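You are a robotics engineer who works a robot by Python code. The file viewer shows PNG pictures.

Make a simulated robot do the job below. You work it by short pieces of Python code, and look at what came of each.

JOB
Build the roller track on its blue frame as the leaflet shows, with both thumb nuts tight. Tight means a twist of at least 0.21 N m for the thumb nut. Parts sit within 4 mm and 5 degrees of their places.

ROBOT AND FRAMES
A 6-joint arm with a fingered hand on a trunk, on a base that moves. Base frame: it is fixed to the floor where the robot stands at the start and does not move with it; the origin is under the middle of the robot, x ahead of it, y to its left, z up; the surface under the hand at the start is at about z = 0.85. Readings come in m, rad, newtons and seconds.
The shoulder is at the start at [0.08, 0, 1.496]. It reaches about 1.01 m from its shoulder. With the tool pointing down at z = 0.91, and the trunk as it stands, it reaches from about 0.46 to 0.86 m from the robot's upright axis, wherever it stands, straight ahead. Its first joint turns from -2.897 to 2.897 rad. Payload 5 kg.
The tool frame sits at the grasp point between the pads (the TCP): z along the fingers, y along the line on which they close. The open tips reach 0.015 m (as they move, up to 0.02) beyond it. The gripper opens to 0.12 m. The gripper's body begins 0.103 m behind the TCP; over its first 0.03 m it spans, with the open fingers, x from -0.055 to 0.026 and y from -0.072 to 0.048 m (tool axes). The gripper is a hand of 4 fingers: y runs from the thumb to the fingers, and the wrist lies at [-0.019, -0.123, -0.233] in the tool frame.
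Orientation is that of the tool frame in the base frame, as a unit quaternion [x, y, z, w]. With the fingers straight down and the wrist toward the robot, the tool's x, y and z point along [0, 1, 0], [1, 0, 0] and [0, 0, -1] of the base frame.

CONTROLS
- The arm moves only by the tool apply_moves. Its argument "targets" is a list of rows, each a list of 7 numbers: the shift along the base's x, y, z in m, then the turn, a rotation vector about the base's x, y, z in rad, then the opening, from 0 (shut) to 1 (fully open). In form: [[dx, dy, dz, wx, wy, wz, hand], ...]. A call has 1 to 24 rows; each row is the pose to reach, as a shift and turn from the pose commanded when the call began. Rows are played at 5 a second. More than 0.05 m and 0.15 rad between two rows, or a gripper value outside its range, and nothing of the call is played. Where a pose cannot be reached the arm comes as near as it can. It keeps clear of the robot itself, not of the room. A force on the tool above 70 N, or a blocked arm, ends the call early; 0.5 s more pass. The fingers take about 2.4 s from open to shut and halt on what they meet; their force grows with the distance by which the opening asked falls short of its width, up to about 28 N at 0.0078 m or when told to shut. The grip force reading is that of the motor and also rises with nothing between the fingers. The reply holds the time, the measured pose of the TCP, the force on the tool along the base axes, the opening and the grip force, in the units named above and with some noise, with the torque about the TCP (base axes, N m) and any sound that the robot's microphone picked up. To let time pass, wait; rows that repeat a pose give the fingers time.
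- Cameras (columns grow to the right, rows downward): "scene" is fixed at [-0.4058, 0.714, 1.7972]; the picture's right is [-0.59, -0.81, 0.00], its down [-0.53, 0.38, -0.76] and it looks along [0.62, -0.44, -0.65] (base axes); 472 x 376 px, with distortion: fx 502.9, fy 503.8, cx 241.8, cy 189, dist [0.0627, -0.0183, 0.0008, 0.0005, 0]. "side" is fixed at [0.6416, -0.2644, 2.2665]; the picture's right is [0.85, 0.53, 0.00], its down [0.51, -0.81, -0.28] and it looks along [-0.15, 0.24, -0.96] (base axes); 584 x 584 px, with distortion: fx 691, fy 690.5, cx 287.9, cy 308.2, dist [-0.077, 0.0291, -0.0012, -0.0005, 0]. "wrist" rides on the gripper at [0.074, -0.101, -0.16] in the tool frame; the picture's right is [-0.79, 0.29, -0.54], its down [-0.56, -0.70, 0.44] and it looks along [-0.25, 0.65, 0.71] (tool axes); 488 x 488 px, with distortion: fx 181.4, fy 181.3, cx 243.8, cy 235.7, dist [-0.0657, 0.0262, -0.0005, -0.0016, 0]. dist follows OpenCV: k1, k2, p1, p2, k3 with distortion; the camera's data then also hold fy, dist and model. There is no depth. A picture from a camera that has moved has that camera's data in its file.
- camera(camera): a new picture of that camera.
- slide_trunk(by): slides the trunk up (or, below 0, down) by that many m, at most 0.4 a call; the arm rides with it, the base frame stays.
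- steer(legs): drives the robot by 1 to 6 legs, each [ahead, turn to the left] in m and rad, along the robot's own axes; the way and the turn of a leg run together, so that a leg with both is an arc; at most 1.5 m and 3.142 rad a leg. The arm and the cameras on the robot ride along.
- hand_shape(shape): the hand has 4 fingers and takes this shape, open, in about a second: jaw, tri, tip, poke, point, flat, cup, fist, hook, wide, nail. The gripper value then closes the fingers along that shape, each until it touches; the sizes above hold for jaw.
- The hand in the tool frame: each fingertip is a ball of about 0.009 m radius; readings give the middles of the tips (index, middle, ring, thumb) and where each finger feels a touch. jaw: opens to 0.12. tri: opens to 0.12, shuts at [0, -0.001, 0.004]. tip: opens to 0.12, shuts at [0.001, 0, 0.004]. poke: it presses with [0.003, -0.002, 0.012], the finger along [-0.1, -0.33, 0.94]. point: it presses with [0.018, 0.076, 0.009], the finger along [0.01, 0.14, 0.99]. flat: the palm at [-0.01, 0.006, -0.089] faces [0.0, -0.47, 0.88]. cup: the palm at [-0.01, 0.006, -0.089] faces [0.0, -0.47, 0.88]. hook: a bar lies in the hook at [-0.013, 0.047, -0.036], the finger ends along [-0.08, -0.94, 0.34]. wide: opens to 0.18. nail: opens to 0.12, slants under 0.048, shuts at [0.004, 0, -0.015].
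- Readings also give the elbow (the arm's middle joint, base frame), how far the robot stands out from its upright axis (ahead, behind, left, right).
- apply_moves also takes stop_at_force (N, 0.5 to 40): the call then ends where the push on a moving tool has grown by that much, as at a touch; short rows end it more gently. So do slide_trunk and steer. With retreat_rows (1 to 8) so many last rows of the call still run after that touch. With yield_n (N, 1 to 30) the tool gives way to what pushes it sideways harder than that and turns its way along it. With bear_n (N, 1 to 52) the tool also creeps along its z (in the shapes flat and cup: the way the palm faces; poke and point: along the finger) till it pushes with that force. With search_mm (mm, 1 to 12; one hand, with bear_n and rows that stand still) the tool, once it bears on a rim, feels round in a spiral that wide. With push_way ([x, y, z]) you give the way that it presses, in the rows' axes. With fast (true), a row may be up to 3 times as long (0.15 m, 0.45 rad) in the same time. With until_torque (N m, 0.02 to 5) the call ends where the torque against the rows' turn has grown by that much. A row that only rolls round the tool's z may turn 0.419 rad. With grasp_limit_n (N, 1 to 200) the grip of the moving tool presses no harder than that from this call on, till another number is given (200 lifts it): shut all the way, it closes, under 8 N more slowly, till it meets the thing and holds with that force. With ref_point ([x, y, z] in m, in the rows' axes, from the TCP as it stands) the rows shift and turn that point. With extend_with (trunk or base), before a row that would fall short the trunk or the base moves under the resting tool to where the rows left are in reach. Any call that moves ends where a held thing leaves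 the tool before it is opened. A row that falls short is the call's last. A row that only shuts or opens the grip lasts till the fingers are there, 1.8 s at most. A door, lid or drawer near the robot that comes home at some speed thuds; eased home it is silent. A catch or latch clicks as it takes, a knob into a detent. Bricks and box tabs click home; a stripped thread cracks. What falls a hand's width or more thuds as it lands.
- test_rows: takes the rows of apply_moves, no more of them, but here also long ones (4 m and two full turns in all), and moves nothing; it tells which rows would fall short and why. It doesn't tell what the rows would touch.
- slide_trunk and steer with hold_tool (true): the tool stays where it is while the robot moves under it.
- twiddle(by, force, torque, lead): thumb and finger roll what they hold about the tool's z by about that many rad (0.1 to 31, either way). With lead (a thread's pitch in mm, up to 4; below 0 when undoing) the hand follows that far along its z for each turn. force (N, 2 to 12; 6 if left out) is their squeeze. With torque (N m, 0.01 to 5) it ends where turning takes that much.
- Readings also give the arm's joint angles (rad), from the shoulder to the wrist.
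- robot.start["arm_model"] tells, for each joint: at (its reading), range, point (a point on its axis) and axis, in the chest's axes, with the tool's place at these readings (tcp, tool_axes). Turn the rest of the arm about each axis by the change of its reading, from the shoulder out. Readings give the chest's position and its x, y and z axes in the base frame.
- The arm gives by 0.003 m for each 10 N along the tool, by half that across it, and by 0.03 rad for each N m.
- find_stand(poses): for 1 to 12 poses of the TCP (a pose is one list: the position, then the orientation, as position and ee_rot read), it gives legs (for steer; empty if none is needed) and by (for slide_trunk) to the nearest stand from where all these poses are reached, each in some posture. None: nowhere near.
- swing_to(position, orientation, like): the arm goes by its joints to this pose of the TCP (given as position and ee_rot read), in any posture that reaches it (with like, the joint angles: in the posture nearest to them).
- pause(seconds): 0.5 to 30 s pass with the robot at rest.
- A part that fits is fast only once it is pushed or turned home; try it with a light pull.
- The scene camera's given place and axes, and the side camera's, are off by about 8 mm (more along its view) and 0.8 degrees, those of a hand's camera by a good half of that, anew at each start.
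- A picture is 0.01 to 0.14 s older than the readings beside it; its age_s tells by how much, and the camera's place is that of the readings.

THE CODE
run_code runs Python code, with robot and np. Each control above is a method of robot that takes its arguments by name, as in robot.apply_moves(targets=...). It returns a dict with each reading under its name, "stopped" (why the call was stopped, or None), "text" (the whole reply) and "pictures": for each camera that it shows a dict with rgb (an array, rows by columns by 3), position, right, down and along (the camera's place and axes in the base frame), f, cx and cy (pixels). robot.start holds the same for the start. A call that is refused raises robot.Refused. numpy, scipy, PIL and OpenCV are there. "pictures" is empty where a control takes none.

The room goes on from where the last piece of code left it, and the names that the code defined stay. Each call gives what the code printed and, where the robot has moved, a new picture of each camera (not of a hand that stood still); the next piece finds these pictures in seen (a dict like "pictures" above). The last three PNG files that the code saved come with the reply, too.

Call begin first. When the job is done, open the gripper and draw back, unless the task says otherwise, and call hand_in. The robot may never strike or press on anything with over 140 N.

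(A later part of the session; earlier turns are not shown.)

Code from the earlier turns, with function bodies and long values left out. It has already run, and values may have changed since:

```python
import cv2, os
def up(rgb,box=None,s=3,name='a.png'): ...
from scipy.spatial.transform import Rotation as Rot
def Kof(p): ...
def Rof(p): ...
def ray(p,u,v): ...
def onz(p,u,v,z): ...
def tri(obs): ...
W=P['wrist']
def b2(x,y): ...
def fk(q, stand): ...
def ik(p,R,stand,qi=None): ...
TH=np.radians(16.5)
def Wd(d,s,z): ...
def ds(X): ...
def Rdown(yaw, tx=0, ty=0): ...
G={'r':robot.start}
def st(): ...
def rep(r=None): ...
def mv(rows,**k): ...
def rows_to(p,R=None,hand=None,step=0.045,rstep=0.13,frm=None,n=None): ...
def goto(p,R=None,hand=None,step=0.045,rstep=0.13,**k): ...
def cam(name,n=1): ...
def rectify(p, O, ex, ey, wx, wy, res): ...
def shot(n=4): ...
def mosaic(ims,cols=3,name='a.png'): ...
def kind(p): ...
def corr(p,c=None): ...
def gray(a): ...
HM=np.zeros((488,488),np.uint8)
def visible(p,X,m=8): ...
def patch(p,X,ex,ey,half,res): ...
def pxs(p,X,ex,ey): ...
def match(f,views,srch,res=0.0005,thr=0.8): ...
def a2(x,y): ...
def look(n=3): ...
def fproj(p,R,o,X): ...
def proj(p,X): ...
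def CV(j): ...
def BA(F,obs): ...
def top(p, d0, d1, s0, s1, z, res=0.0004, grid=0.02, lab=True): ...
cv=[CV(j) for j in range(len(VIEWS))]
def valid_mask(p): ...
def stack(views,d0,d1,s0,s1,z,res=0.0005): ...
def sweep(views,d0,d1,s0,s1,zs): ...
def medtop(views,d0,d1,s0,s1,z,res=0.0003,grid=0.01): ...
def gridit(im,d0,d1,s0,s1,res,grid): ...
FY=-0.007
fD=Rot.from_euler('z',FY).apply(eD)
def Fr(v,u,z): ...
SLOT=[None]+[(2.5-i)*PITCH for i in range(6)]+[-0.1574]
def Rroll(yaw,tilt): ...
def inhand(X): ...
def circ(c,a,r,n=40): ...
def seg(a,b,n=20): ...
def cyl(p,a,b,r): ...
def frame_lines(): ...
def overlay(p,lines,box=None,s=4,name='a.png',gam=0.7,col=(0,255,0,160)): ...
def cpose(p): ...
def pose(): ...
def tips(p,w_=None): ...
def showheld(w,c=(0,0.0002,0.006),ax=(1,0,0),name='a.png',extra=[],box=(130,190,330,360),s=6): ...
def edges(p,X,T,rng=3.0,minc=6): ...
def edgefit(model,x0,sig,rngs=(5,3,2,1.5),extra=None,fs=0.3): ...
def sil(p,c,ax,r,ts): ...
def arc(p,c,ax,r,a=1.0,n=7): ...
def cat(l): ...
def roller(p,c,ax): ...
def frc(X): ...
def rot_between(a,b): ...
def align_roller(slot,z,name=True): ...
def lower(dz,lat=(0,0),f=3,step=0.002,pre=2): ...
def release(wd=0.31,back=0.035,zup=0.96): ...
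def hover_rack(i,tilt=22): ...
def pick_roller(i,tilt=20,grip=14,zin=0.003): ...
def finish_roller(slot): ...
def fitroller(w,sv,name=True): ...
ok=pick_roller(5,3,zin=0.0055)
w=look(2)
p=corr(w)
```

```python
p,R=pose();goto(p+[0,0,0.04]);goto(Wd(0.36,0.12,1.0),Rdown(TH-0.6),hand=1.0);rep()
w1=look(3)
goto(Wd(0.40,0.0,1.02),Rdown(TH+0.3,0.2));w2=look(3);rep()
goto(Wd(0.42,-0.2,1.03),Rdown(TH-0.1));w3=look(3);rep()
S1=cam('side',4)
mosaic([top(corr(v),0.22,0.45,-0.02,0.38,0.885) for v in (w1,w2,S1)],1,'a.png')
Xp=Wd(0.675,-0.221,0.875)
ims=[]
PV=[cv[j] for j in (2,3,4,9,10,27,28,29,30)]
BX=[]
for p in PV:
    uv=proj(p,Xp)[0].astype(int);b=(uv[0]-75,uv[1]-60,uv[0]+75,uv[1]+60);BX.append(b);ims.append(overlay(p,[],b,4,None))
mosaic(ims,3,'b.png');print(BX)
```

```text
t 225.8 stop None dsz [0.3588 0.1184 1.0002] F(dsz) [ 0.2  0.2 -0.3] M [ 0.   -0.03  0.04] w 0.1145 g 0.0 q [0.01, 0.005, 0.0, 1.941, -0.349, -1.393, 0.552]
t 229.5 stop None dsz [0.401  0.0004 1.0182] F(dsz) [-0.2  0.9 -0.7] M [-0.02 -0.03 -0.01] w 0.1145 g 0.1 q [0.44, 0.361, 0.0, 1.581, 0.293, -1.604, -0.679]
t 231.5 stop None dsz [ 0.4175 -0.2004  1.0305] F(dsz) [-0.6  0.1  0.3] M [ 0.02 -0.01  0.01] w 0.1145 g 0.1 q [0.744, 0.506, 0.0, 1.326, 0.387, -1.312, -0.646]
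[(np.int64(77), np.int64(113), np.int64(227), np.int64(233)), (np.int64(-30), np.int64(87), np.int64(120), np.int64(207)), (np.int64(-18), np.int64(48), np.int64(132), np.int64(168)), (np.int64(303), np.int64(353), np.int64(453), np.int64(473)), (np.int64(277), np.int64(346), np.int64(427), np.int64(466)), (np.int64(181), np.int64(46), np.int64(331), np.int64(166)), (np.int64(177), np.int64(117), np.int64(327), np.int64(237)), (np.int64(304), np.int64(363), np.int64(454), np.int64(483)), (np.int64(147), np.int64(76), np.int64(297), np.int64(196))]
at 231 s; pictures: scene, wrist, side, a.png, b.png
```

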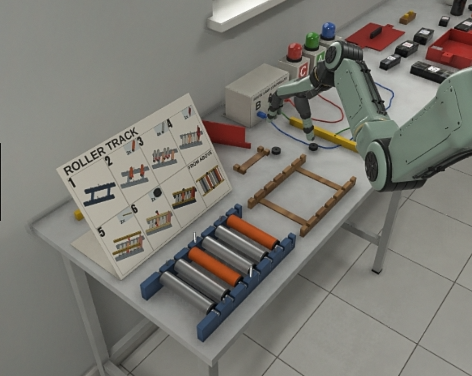

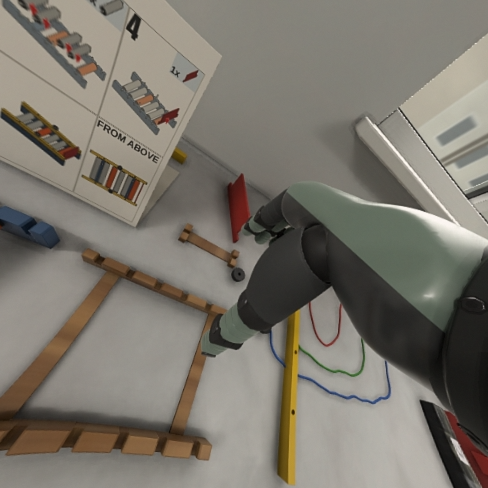

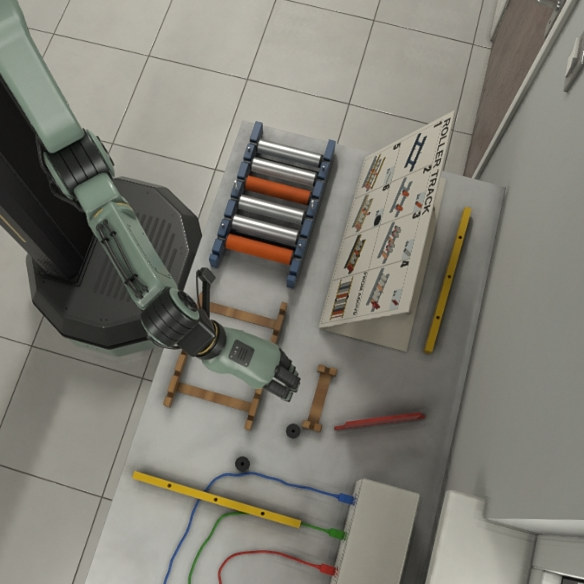

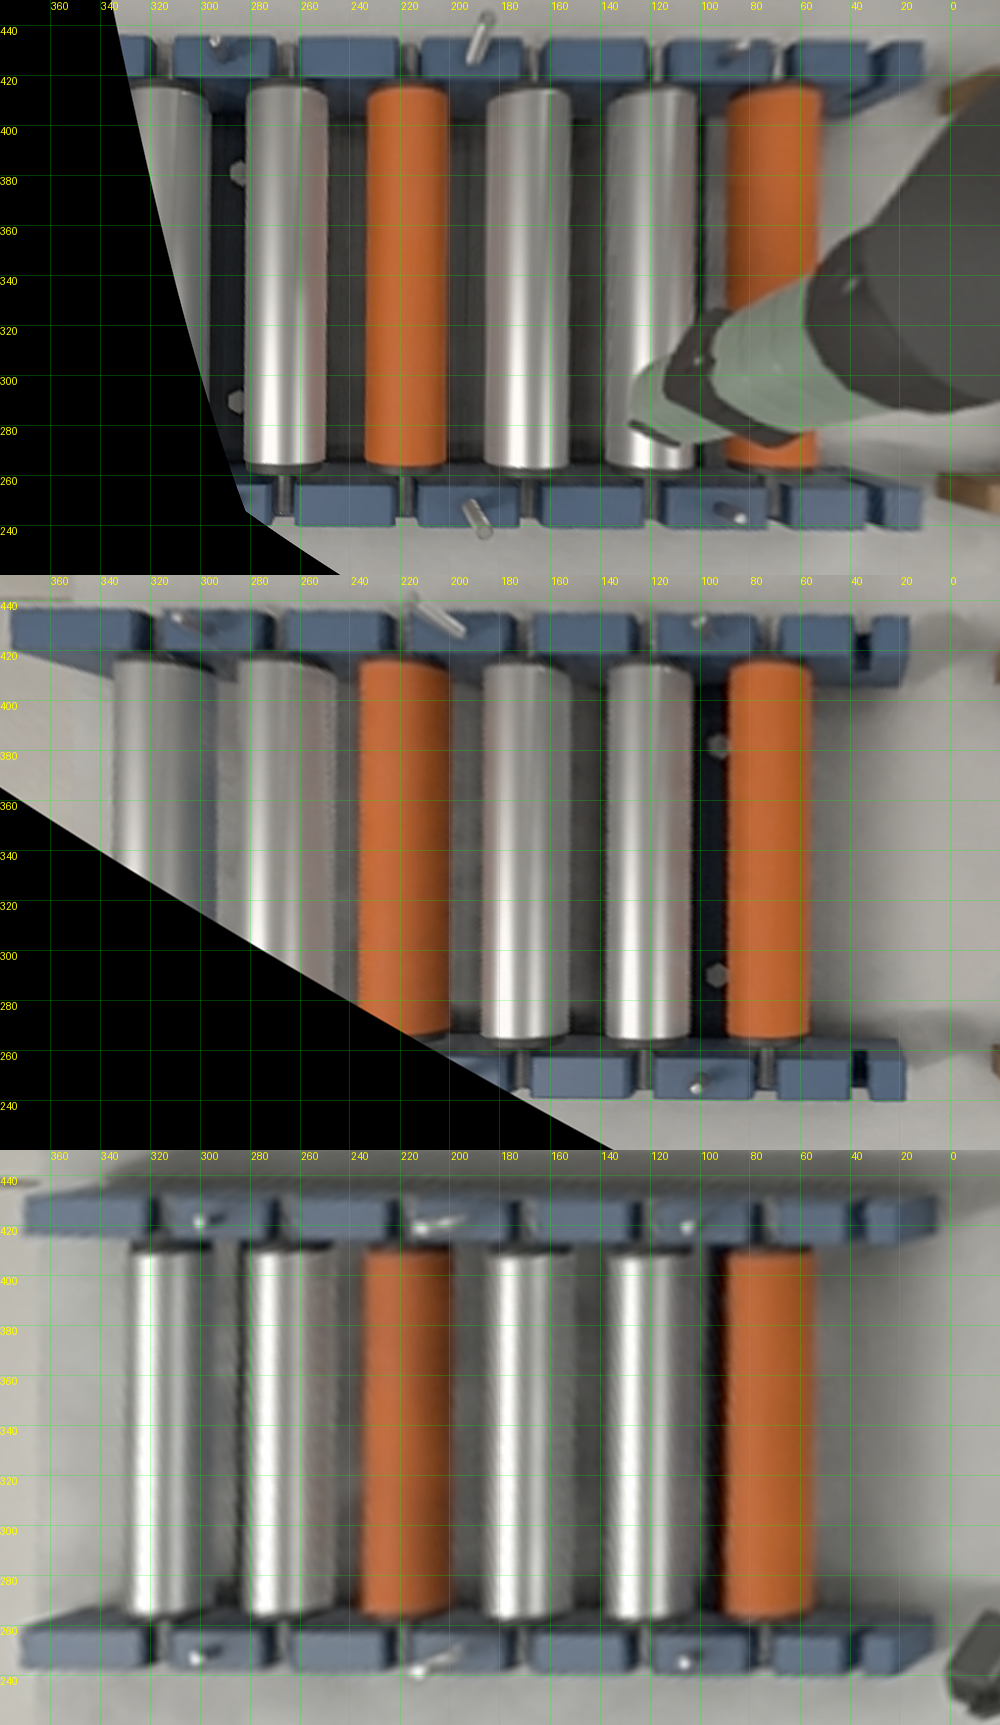

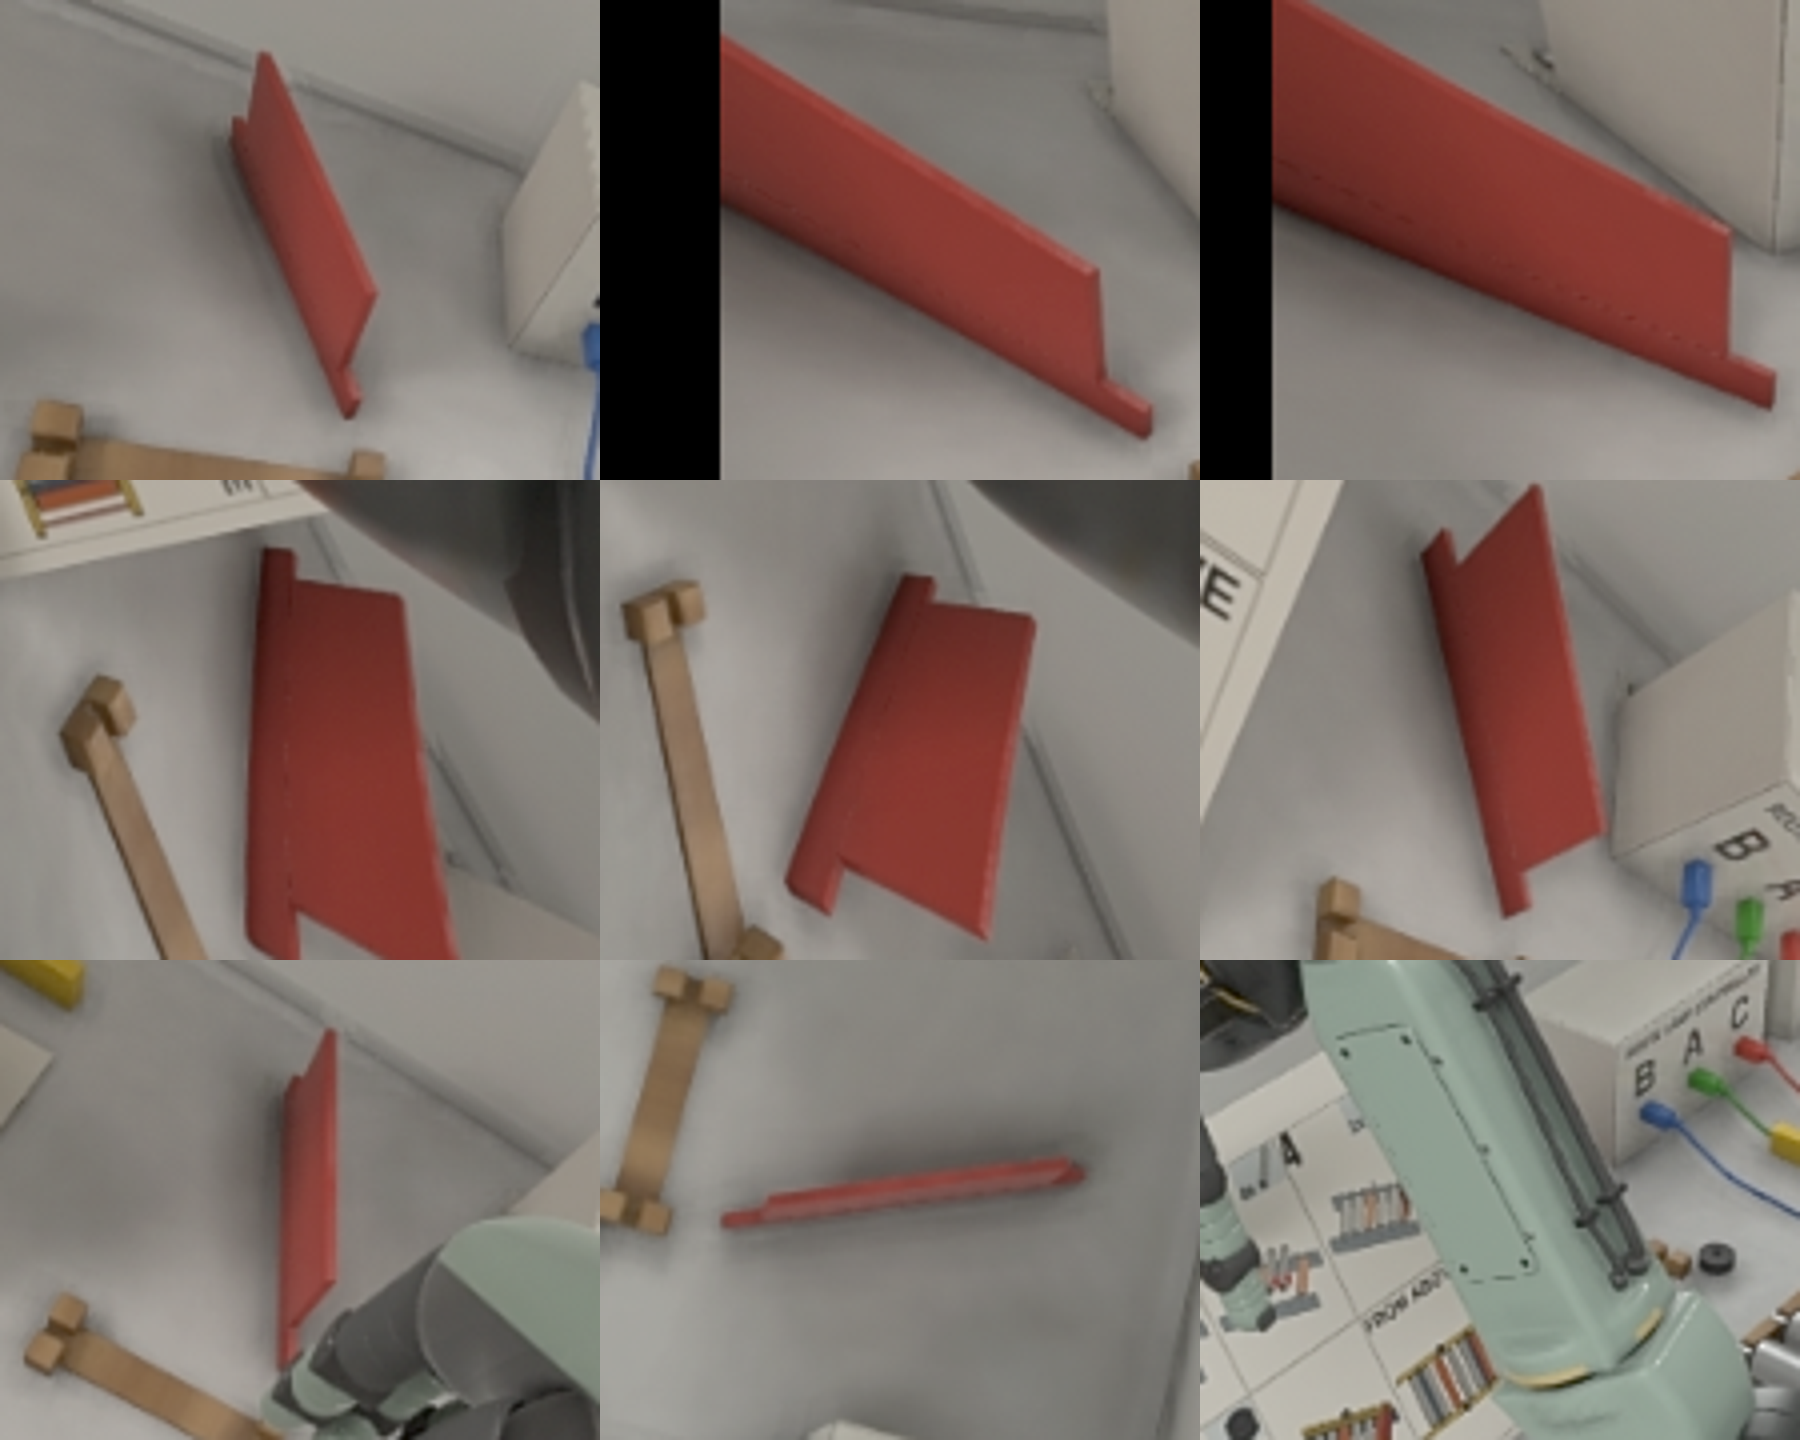

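```python
import itertools
def box_edges(c,A,h):
    out=[]
    for i in range(3):
        j,k=(i+1)%3,(i+2)%3
        for a,b in itertools.product((1,-1),(1,-1)):
            m=c+a*h[j]*A[:,j]+b*h[k]*A[:,k];out.append((m,A[:,i],h[i],a*A[:,j],b*A[:,k]))
    return out
def box_lines(c,A,h): return [seg(m-t*l,m+t*l,12) for m,t,l,_,_ in box_edges(c,A,h)]
def box_sil_idx(p,c,A,h):
    return [i for i,(m,t,l,n1,n2) in enumerate(box_edges(c,A,h)) if ((p['position']-m)@n1>0)!=((p['position']-m)@n2>0)]
def box_pts(c,A,h,idx,ns):
    E=box_edges(c,A,h);o=[]
    for i in idx:
        m,t,l,_,_=E[i];n=ns[i//4]
        if n==0: continue
        f=np.linspace(-0.8,0.8,n) if n>1 else np.zeros(1)
        o.append((m+np.outer(f*l,t),np.tile(t,(n,1))))
    return o
def plate_boxes(c,A,dim):
    # c: middle of the bottom edge; A: columns along, across, up
    Lb,Lp,hb,hp,th=dim
    return [(c+A[:,2]*hb/2,A,np.array([Lb,th/2,hb/2])),(c+A[:,2]*hp/2,A,np.array([Lp,th/2,hp/2]))]
def Ayaw(y): return Rot.from_euler('z',TH+y).as_matrix()
def pgeo(x): return plate_boxes(Wd(x[0],x[1],x[2]),Ayaw(x[3]),x[4:9])
PV=[cv[j] for j in (2,3,4,9,10,27,28,29)]
x0=np.array([0.674,-0.219,0.85,0.40,0.093,0.075,0.014,0.065,0.006])
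for rep_ in range(2):
    IDX=[[box_sil_idx(p,*b) for b in pgeo(x0)] for p in PV]
    def model(x):
        B=pgeo(x);return [(p,*cat(box_pts(*B[0],ix[0],(8,1,2))+box_pts(*B[1],ix[1],(8,1,5)))) for p,ix in zip(PV,IDX)]
    x0,e=edgefit(model,x0,np.array([.01,.01,.003,.05,.005,.005,.005,.01,.002]),(6,4,3,2,1.5));print(x0,e)
PL=x0
ims=[overlay(p,[l for b in pgeo(PL) for l in box_lines(*b)],bx,4,None) for p,bx in zip(PV,BX)]
mosaic(ims,3,'a.png')
overlay(cv[2],[],None,2.5,'b.png');overlay(corr(w3),[],None,2.5,'c.png');
```

```text
[ 0.6726 -0.2168  0.8514  0.3967  0.0917  0.0732  0.0184  0.0759  0.0049] 0.25589955852604507
[ 0.6725 -0.2169  0.8513  0.397   0.0916  0.0731  0.0189  0.0759  0.0049] 0.24858083096685238
at 231 s; pictures: a.png, b.png, c.png
```

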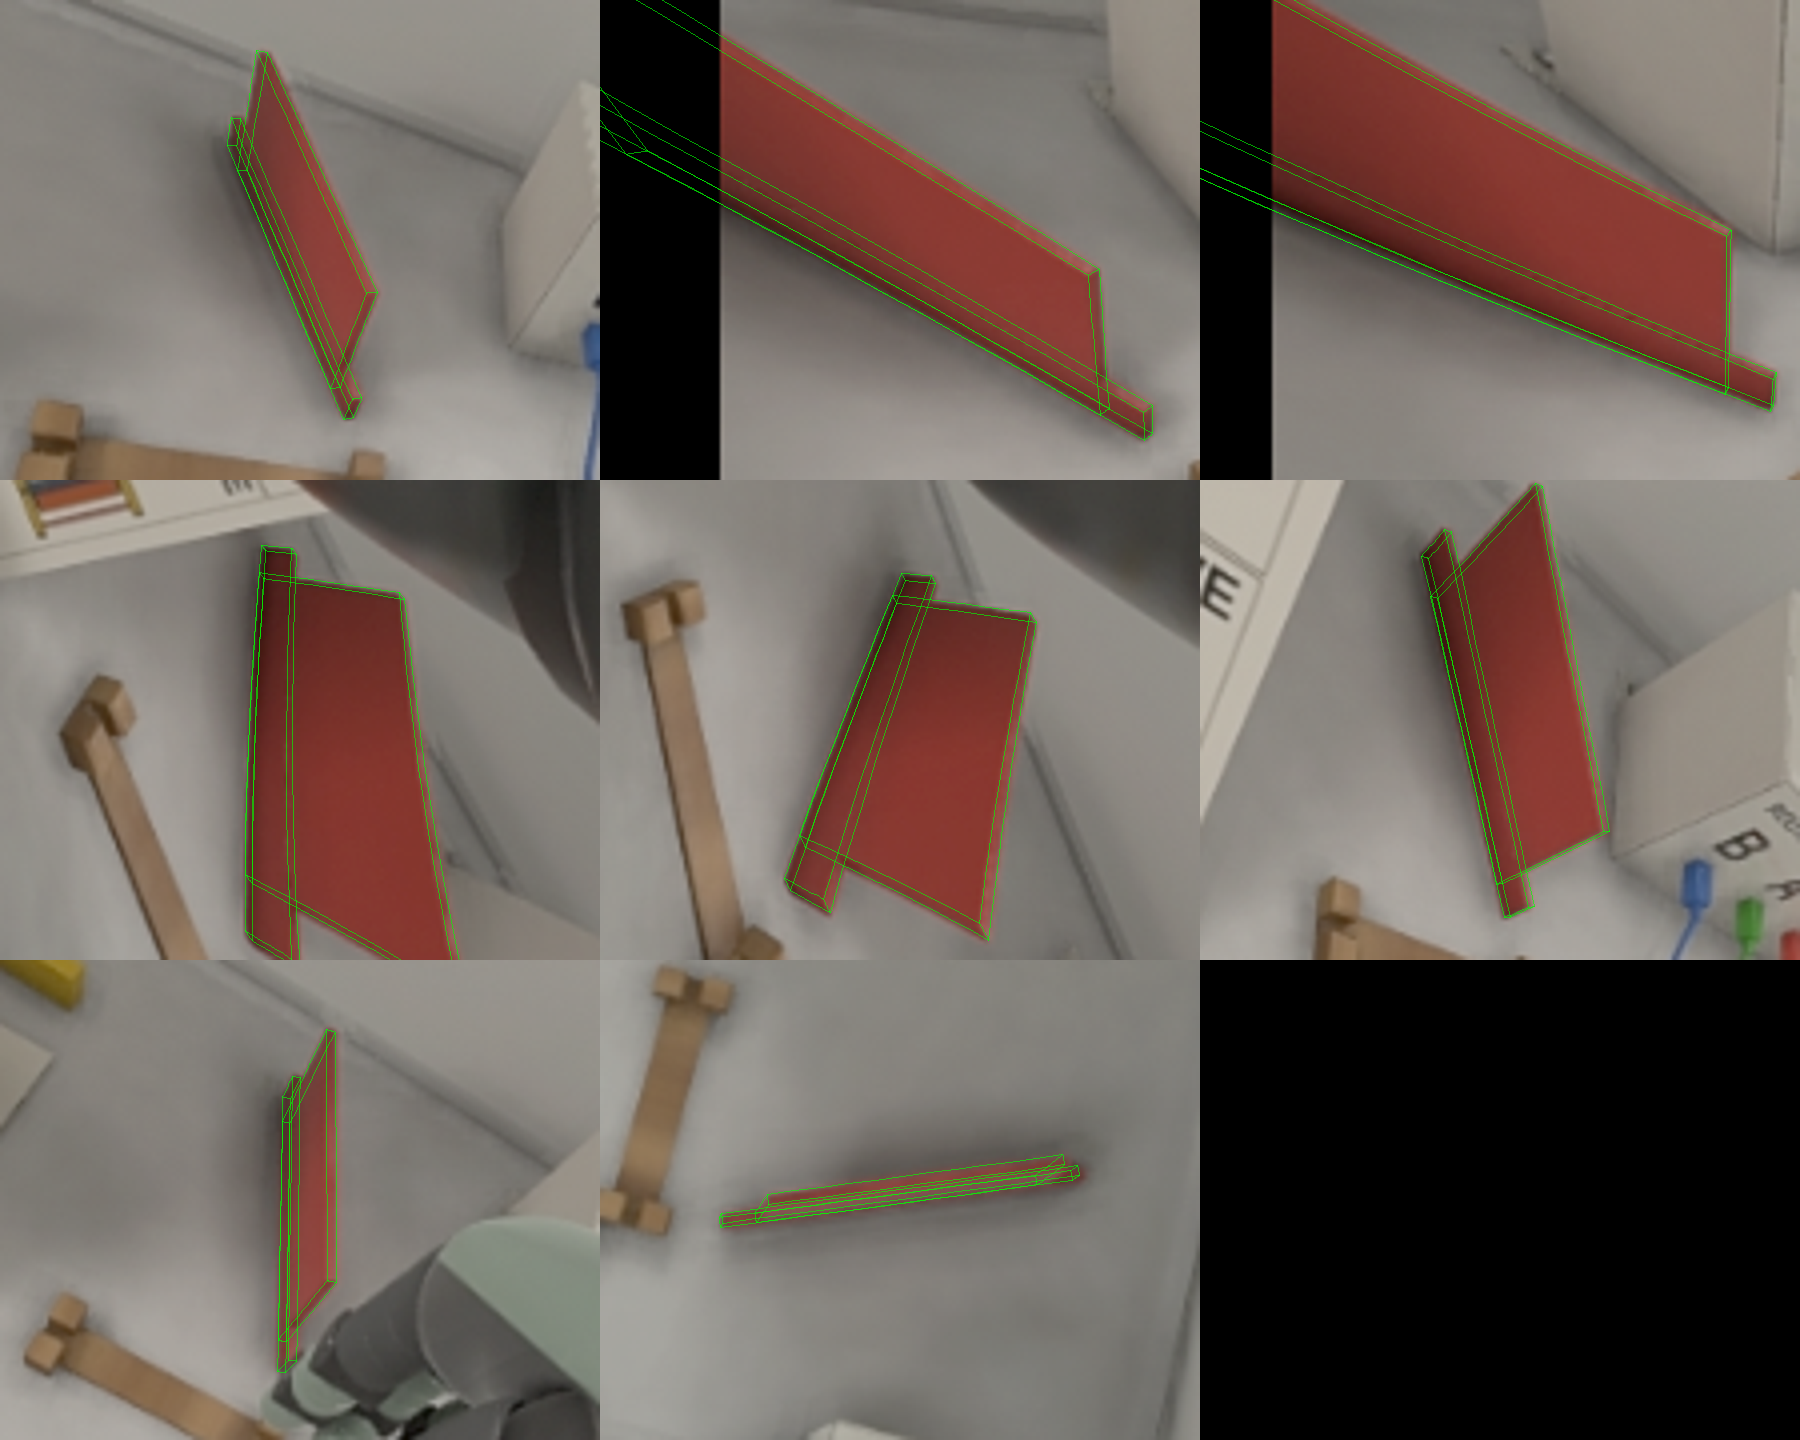

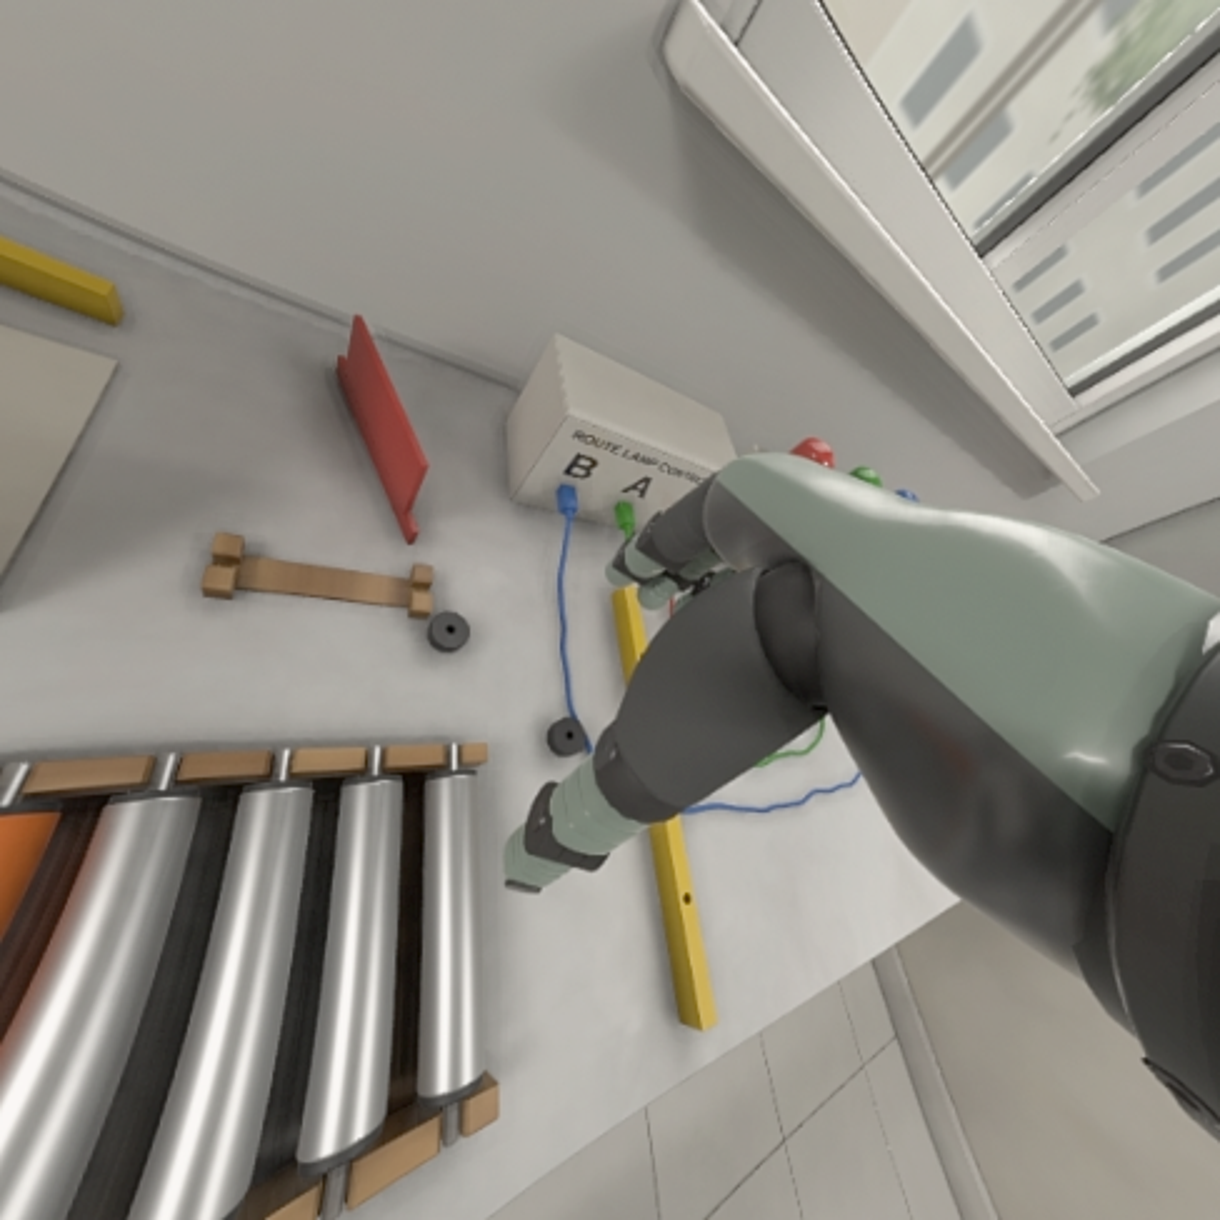

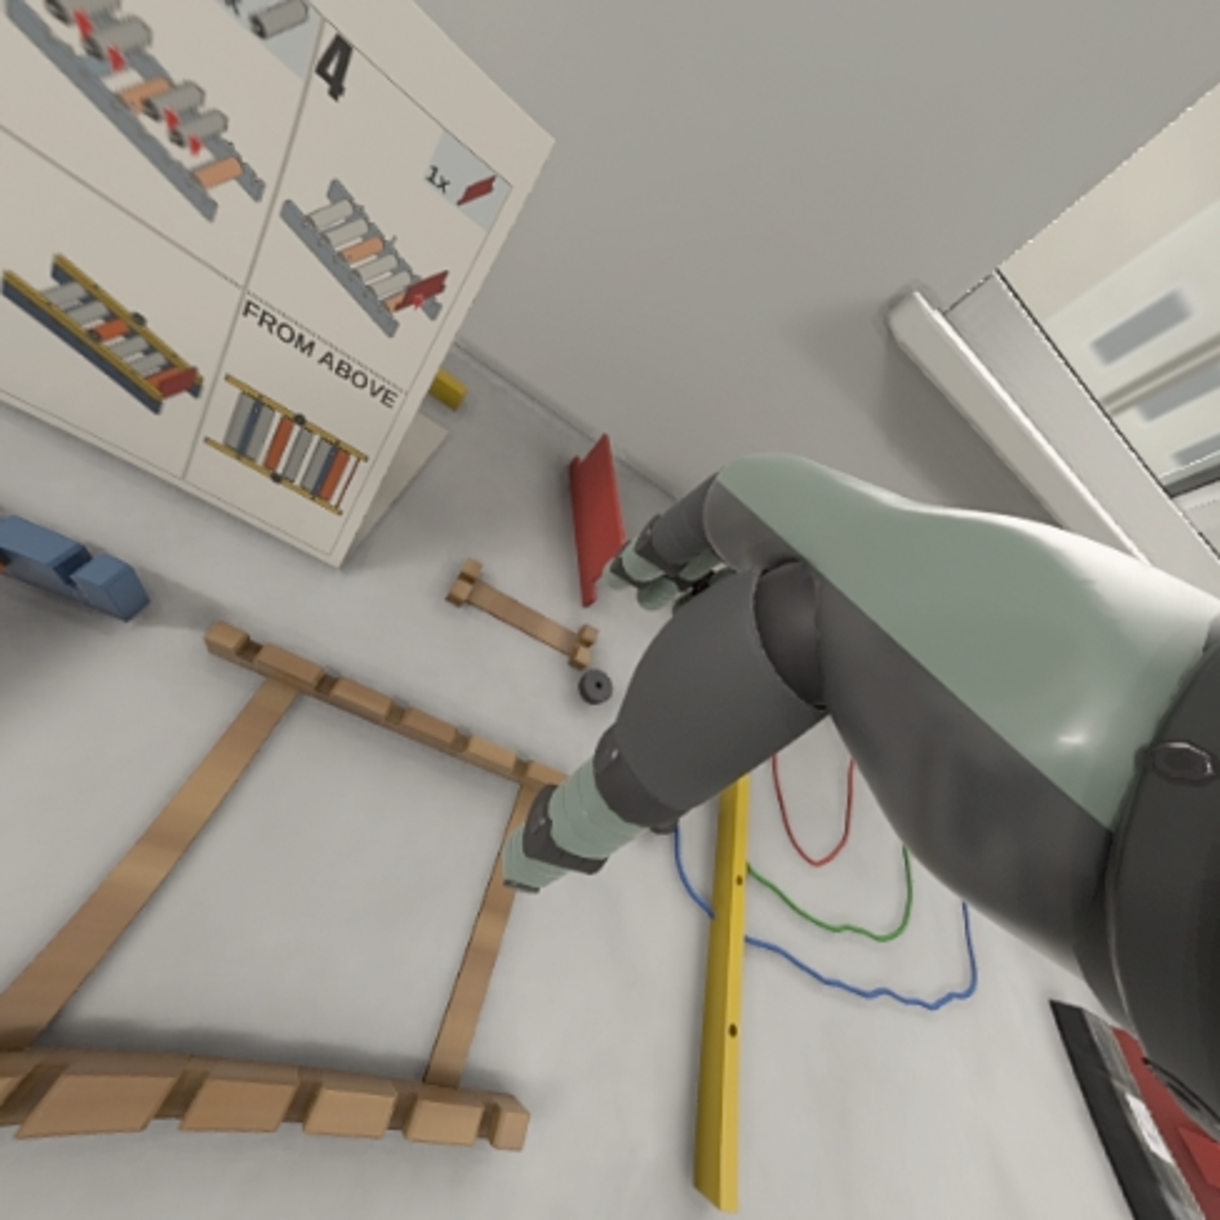

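```python
def u25(x,y): return ((x+.5)/2.5-.5,(y+.5)/2.5-.5)
cw3=corr(w3);cS=corr(S1);cC=corr(cam('scene',2))
for n,o in [('sill top front',[(cv[2],*u25(692,0)),(cw3,*u25(915,288)),(cS,445,490)]),('sill bottom wall',[(cv[2],*u25(665,60)),(cw3,*u25(888,325))]),('box top back',[(cv[2],*u25(556,336)),(cS,418.5,495)]),('box top front',[(cv[2],*u25(568,415)),(cS,364,479)]),('leaf foot',[(cv[2],*u25(118,361)),(cw3,*u25(447,431))]),('leaf top',[(cw3,*u25(553,142)),(cC,188.4,93)]),('leaf bottom',[(cw3,*u25(343,568)),(cS,320,328)])]:
    X,e=tri(o);print(n,ds(X),np.round(e,4))
for uv in [(0,172),(300,303),(510,385)]: print('table back',ds(onz(cv[2],*u25(*uv),0.85)))
def Rp(yaw,tx=0,ty=0): return Rdown(TH+yaw,np.radians(tx),np.radians(ty))
Pg=Wd(PL[0],PL[1],0.912)
for sd,ss in [(-0.05,-0.2),(-0.05,-0.35),(0,-0.35),(-0.1,-0.3),(0,-0.2),(-0.05,-0.1)]:
    b=Wd(sd,ss,0);s_=(b[0],b[1],TH,1.55)
    for tx,ty in [(0,0),(0,-20),(0,20)]:
        o=[]
        for X,y in [(Pg,PL[3]+np.pi/2),(Pg+[0,0,0.05],PL[3]+np.pi/2),(Fr(0,SLOT[7],0.935),np.pi/2),(Fr(0,SLOT[7],0.98),np.pi/2)]:
            q,e,m=ik(X,Rp(y,tx,ty),s_,[0.3,0.4,0,1.4,0.6,-1.6,-1.6]);o.append('%.3f/%.2f'%(e,m))
            if len(o)==1: pts=fk(q,s_)[1];ex='elbow %s wrist %s'%(ds(pts[3]),ds(pts[5]))
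        print(sd,ss,tx,ty,o,ex)
```

```text
sill top front [ 0.7727 -0.3281  1.1781] [0.0022 0.0126 0.0148]
sill bottom wall [ 0.7932 -0.3324  1.1517] [0.0012 0.0012]
box top back [ 0.7652 -0.3452  0.9669] [0.0002 0.0002]
box top front [ 0.6608 -0.3438  0.9675] [0.0009 0.0009]
leaf foot [ 0.7096 -0.0509  0.8368] [0.0011 0.0011]
leaf top [ 0.6522 -0.0556  1.1127] [0.0002 0.0002]
leaf bottom [ 0.5073 -0.0551  0.8475] [0.0018 0.0018]
table back [0.8395 0.0235 0.85  ]
table back [ 0.8363 -0.1419  0.85  ]
table back [ 0.8337 -0.3521  0.85  ]
-0.05 -0.2 0 0 ['0.056/0.17', '0.038/0.17', '0.000/0.48', '0.000/0.37'] elbow [ 0.3794 -0.2593  1.3463] wrist [ 0.6718 -0.309   1.1759]
-0.05 -0.2 0 -20 ['0.016/0.17', '0.000/0.41', '0.000/0.57', '0.000/0.45'] elbow [ 0.3651 -0.2805  1.3301] wrist [ 0.6454 -0.3478  1.1461]
-0.05 -0.2 0 20 ['0.107/0.17', '0.090/0.17', '0.000/0.25', '0.000/0.15'] elbow [ 0.3867 -0.2422  1.3549] wrist [ 0.6852 -0.2775  1.1917]
-0.05 -0.35 0 0 ['0.050/0.17', '0.032/0.17', '0.000/0.67', '0.000/0.56'] elbow [ 0.3826 -0.3347  1.3439] wrist [ 0.6777 -0.3219  1.1714]
-0.05 -0.35 0 -20 ['0.004/0.17', '0.000/0.56', '0.000/0.77', '0.000/0.65'] elbow [ 0.3723 -0.3518  1.3266] wrist [ 0.6586 -0.3534  1.1396]
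-0.05 -0.35 0 20 ['0.105/0.17', '0.088/0.17', '0.000/0.49', '0.000/0.39'] elbow [ 0.3872 -0.323   1.3532] wrist [ 0.6861 -0.3006  1.1885]
0 -0.35 0 0 ['0.017/0.17', '0.000/0.35', '0.000/0.70', '0.000/0.58'] elbow [ 0.4271 -0.335   1.3347] wrist [ 0.7176 -0.3225  1.1546]
0 -0.35 0 -20 ['0.000/0.57', '0.000/0.44', '0.000/0.69', '0.000/0.57'] elbow [ 0.3339 -0.3518  1.2296] wrist [ 0.6632 -0.3541  1.1376]
0 -0.35 0 20 ['0.072/0.17', '0.054/0.17', '0.000/0.50', '0.000/0.40'] elbow [ 0.4318 -0.3219  1.3437] wrist [ 0.7261 -0.2984  1.1711]
-0.1 -0.3 0 0 ['0.083/0.17', '0.066/0.17', '0.000/0.60', '0.000/0.49'] elbow [ 0.3377 -0.3082  1.3523] wrist [ 0.637  -0.3152  1.1869]
-0.1 -0.3 0 -20 ['0.039/0.17', '0.019/0.17', '0.000/0.78', '0.000/0.66'] elbow [ 0.3272 -0.3245  1.3357] wrist [ 0.6178 -0.3451  1.1564]
-0.1 -0.3 0 20 ['0.137/0.17', '0.121/0.17', '0.000/0.42', '0.000/0.32'] elbow [ 0.3428 -0.2961  1.3618] wrist [ 0.6464 -0.2929  1.2043]
0 -0.2 0 0 ['0.024/0.17', '0.005/0.17', '0.000/0.51', '0.000/0.40'] elbow [ 0.4232 -0.2635  1.3372] wrist [ 0.7103 -0.3167  1.159 ]
0 -0.2 0 -20 ['0.000/0.46', '0.000/0.31', '0.000/0.49', '0.000/0.36'] elbow [ 0.3522 -0.2719  1.2536] wrist [ 0.6632 -0.3541  1.1376]
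0 -0.2 0 20 ['0.075/0.17', '0.057/0.17', '0.000/0.26', '0.000/0.16'] elbow [ 0.431  -0.2444  1.3453] wrist [ 0.7247 -0.2816  1.174 ]
-0.05 -0.1 0 0 ['0.072/0.17', '0.054/0.17', '0.000/0.31', '0.000/0.20'] elbow [ 0.371  -0.2061  1.351 ] wrist [ 0.6562 -0.2948  1.1845]
-0.05 -0.1 0 -20 ['0.036/0.17', '0.017/0.17', '0.000/0.52', '0.000/0.40'] elbow [ 0.3539 -0.228   1.336 ] wrist [ 0.6249 -0.335   1.1569]
-0.05 -0.1 0 20 ['0.119/0.17', '0.102/0.17', '0.000/0.09', '0.003/0.00'] elbow [ 0.3808 -0.1865  1.3587] wrist [ 0.6742 -0.2589  1.1987]
at 231 s; pictures: none, as the robot has not moved
```

```python
def bgeo(x): 
    A=Ayaw(x[3])@Rot.from_euler('y',x[7]).as_matrix()@Rot.from_euler('x',x[8]).as_matrix()
    return (Wd(*x[:3]),A,np.array(x[4:7]))
def vismask(p,X):
    uv=proj(p,X);h,w_=p['rgb'].shape[:2]
    if kind(p)!='wrist': return np.ones(len(X),bool)
    u=np.clip(uv[:,0],0,w_-1).astype(int);v=np.clip(uv[:,1],0,h-1).astype(int)
    return cv2.dilate(HM,np.ones((7,7),np.uint8))[v,u]==0
def yellowness(p):
    a=p['rgb'].astype(float);y=(a[...,0]+a[...,1])/2-a[...,2];y=np.clip(y-15,0,None)*np.clip((a[...,1]/(a[...,0]+1)-0.66)*15,0,1)
    q=dict(p);q['rgb']=np.repeat(np.clip(y*2,0,255)[...,None],3,-1);return q
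def fitbar(views,x0,sig,rngs=(6,4,3,2,1.5),yl=False):
    x0=np.array(x0,float)
    vs=[yellowness(p) for p in views] if yl else views
    for rep_ in range(2):
        IDX=[box_sil_idx(p,*bgeo(x0)) for p in vs]
        MK=[vismask(p,cat(box_pts(*bgeo(x0),ix,(14,2,2)))[0]) for p,ix in zip(vs,IDX)]
        def model(x):
            o=[]
            for p,ix,mk in zip(vs,IDX,MK):
                if mk.sum()==0: continue
                X,T=cat(box_pts(*bgeo(x),ix,(14,2,2)));o.append((p,X[mk],T[mk]))
            return o
        x0,e=edgefit(model,x0,np.array(sig),rngs);print(x0,e);rngs=rngs[-3:]
    return x0
v1=[cv[j] for j in (1,2,3,11,14,15,27,28)]+[cw3,cS,cC]
B1=fitbar(v1,[0.399,-0.448,0.863,-0.018,0.175,0.008,0.01,0,0],[.01,.01,.005,.05,.005,.002,.003,.02,.05])
def crops(views,X,lines,hw=(90,70),s=3.3,cols=3,name='a.png'):
    ims=[]
    for p in views:
        uv=proj(p,X)[0].astype(int);ims.append(overlay(p,lines,(uv[0]-hw[0],uv[1]-hw[1],uv[0]+hw[0],uv[1]+hw[1]),s,None))
    mosaic(ims,cols,name)
crops([v1[i] for i in (0,1,6,7,8,9)],Wd(*B1[:3]),box_lines(*bgeo(B1)),(100,110),3)
v2=[corr(W),cv[2],cv[28],cS]
B2=fitbar(v2,[0.745,0.12,0.86,np.pi/2-0.045,*B1[4:7],0,0],[.01,.01,.002,.05,.001,.0005,.0005,.001,.001],yl=True)
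crops(v2,Wd(B2[0],B2[1]-0.07,0.86),box_lines(*bgeo(B2)),(130,130),3,2,'b.png')
```

```text
[ 0.3971 -0.4511  0.8554 -0.0107  0.1735  0.0056  0.0076  0.0008  0.2912] 0.16537606147420134
[ 0.397  -0.4511  0.8553 -0.0106  0.1735  0.0054  0.0077  0.      0.3285] 0.17467500594559465
[ 0.7476  0.1245  0.8616  1.5186  0.1715  0.0065  0.0119 -0.      0.    ] 0.05683221719894989
[ 0.7475  0.1245  0.8619  1.5182  0.1713  0.0065  0.0121 -0.0001  0.    ] 0.05108842011351695
at 231 s; pictures: a.png, b.png
```

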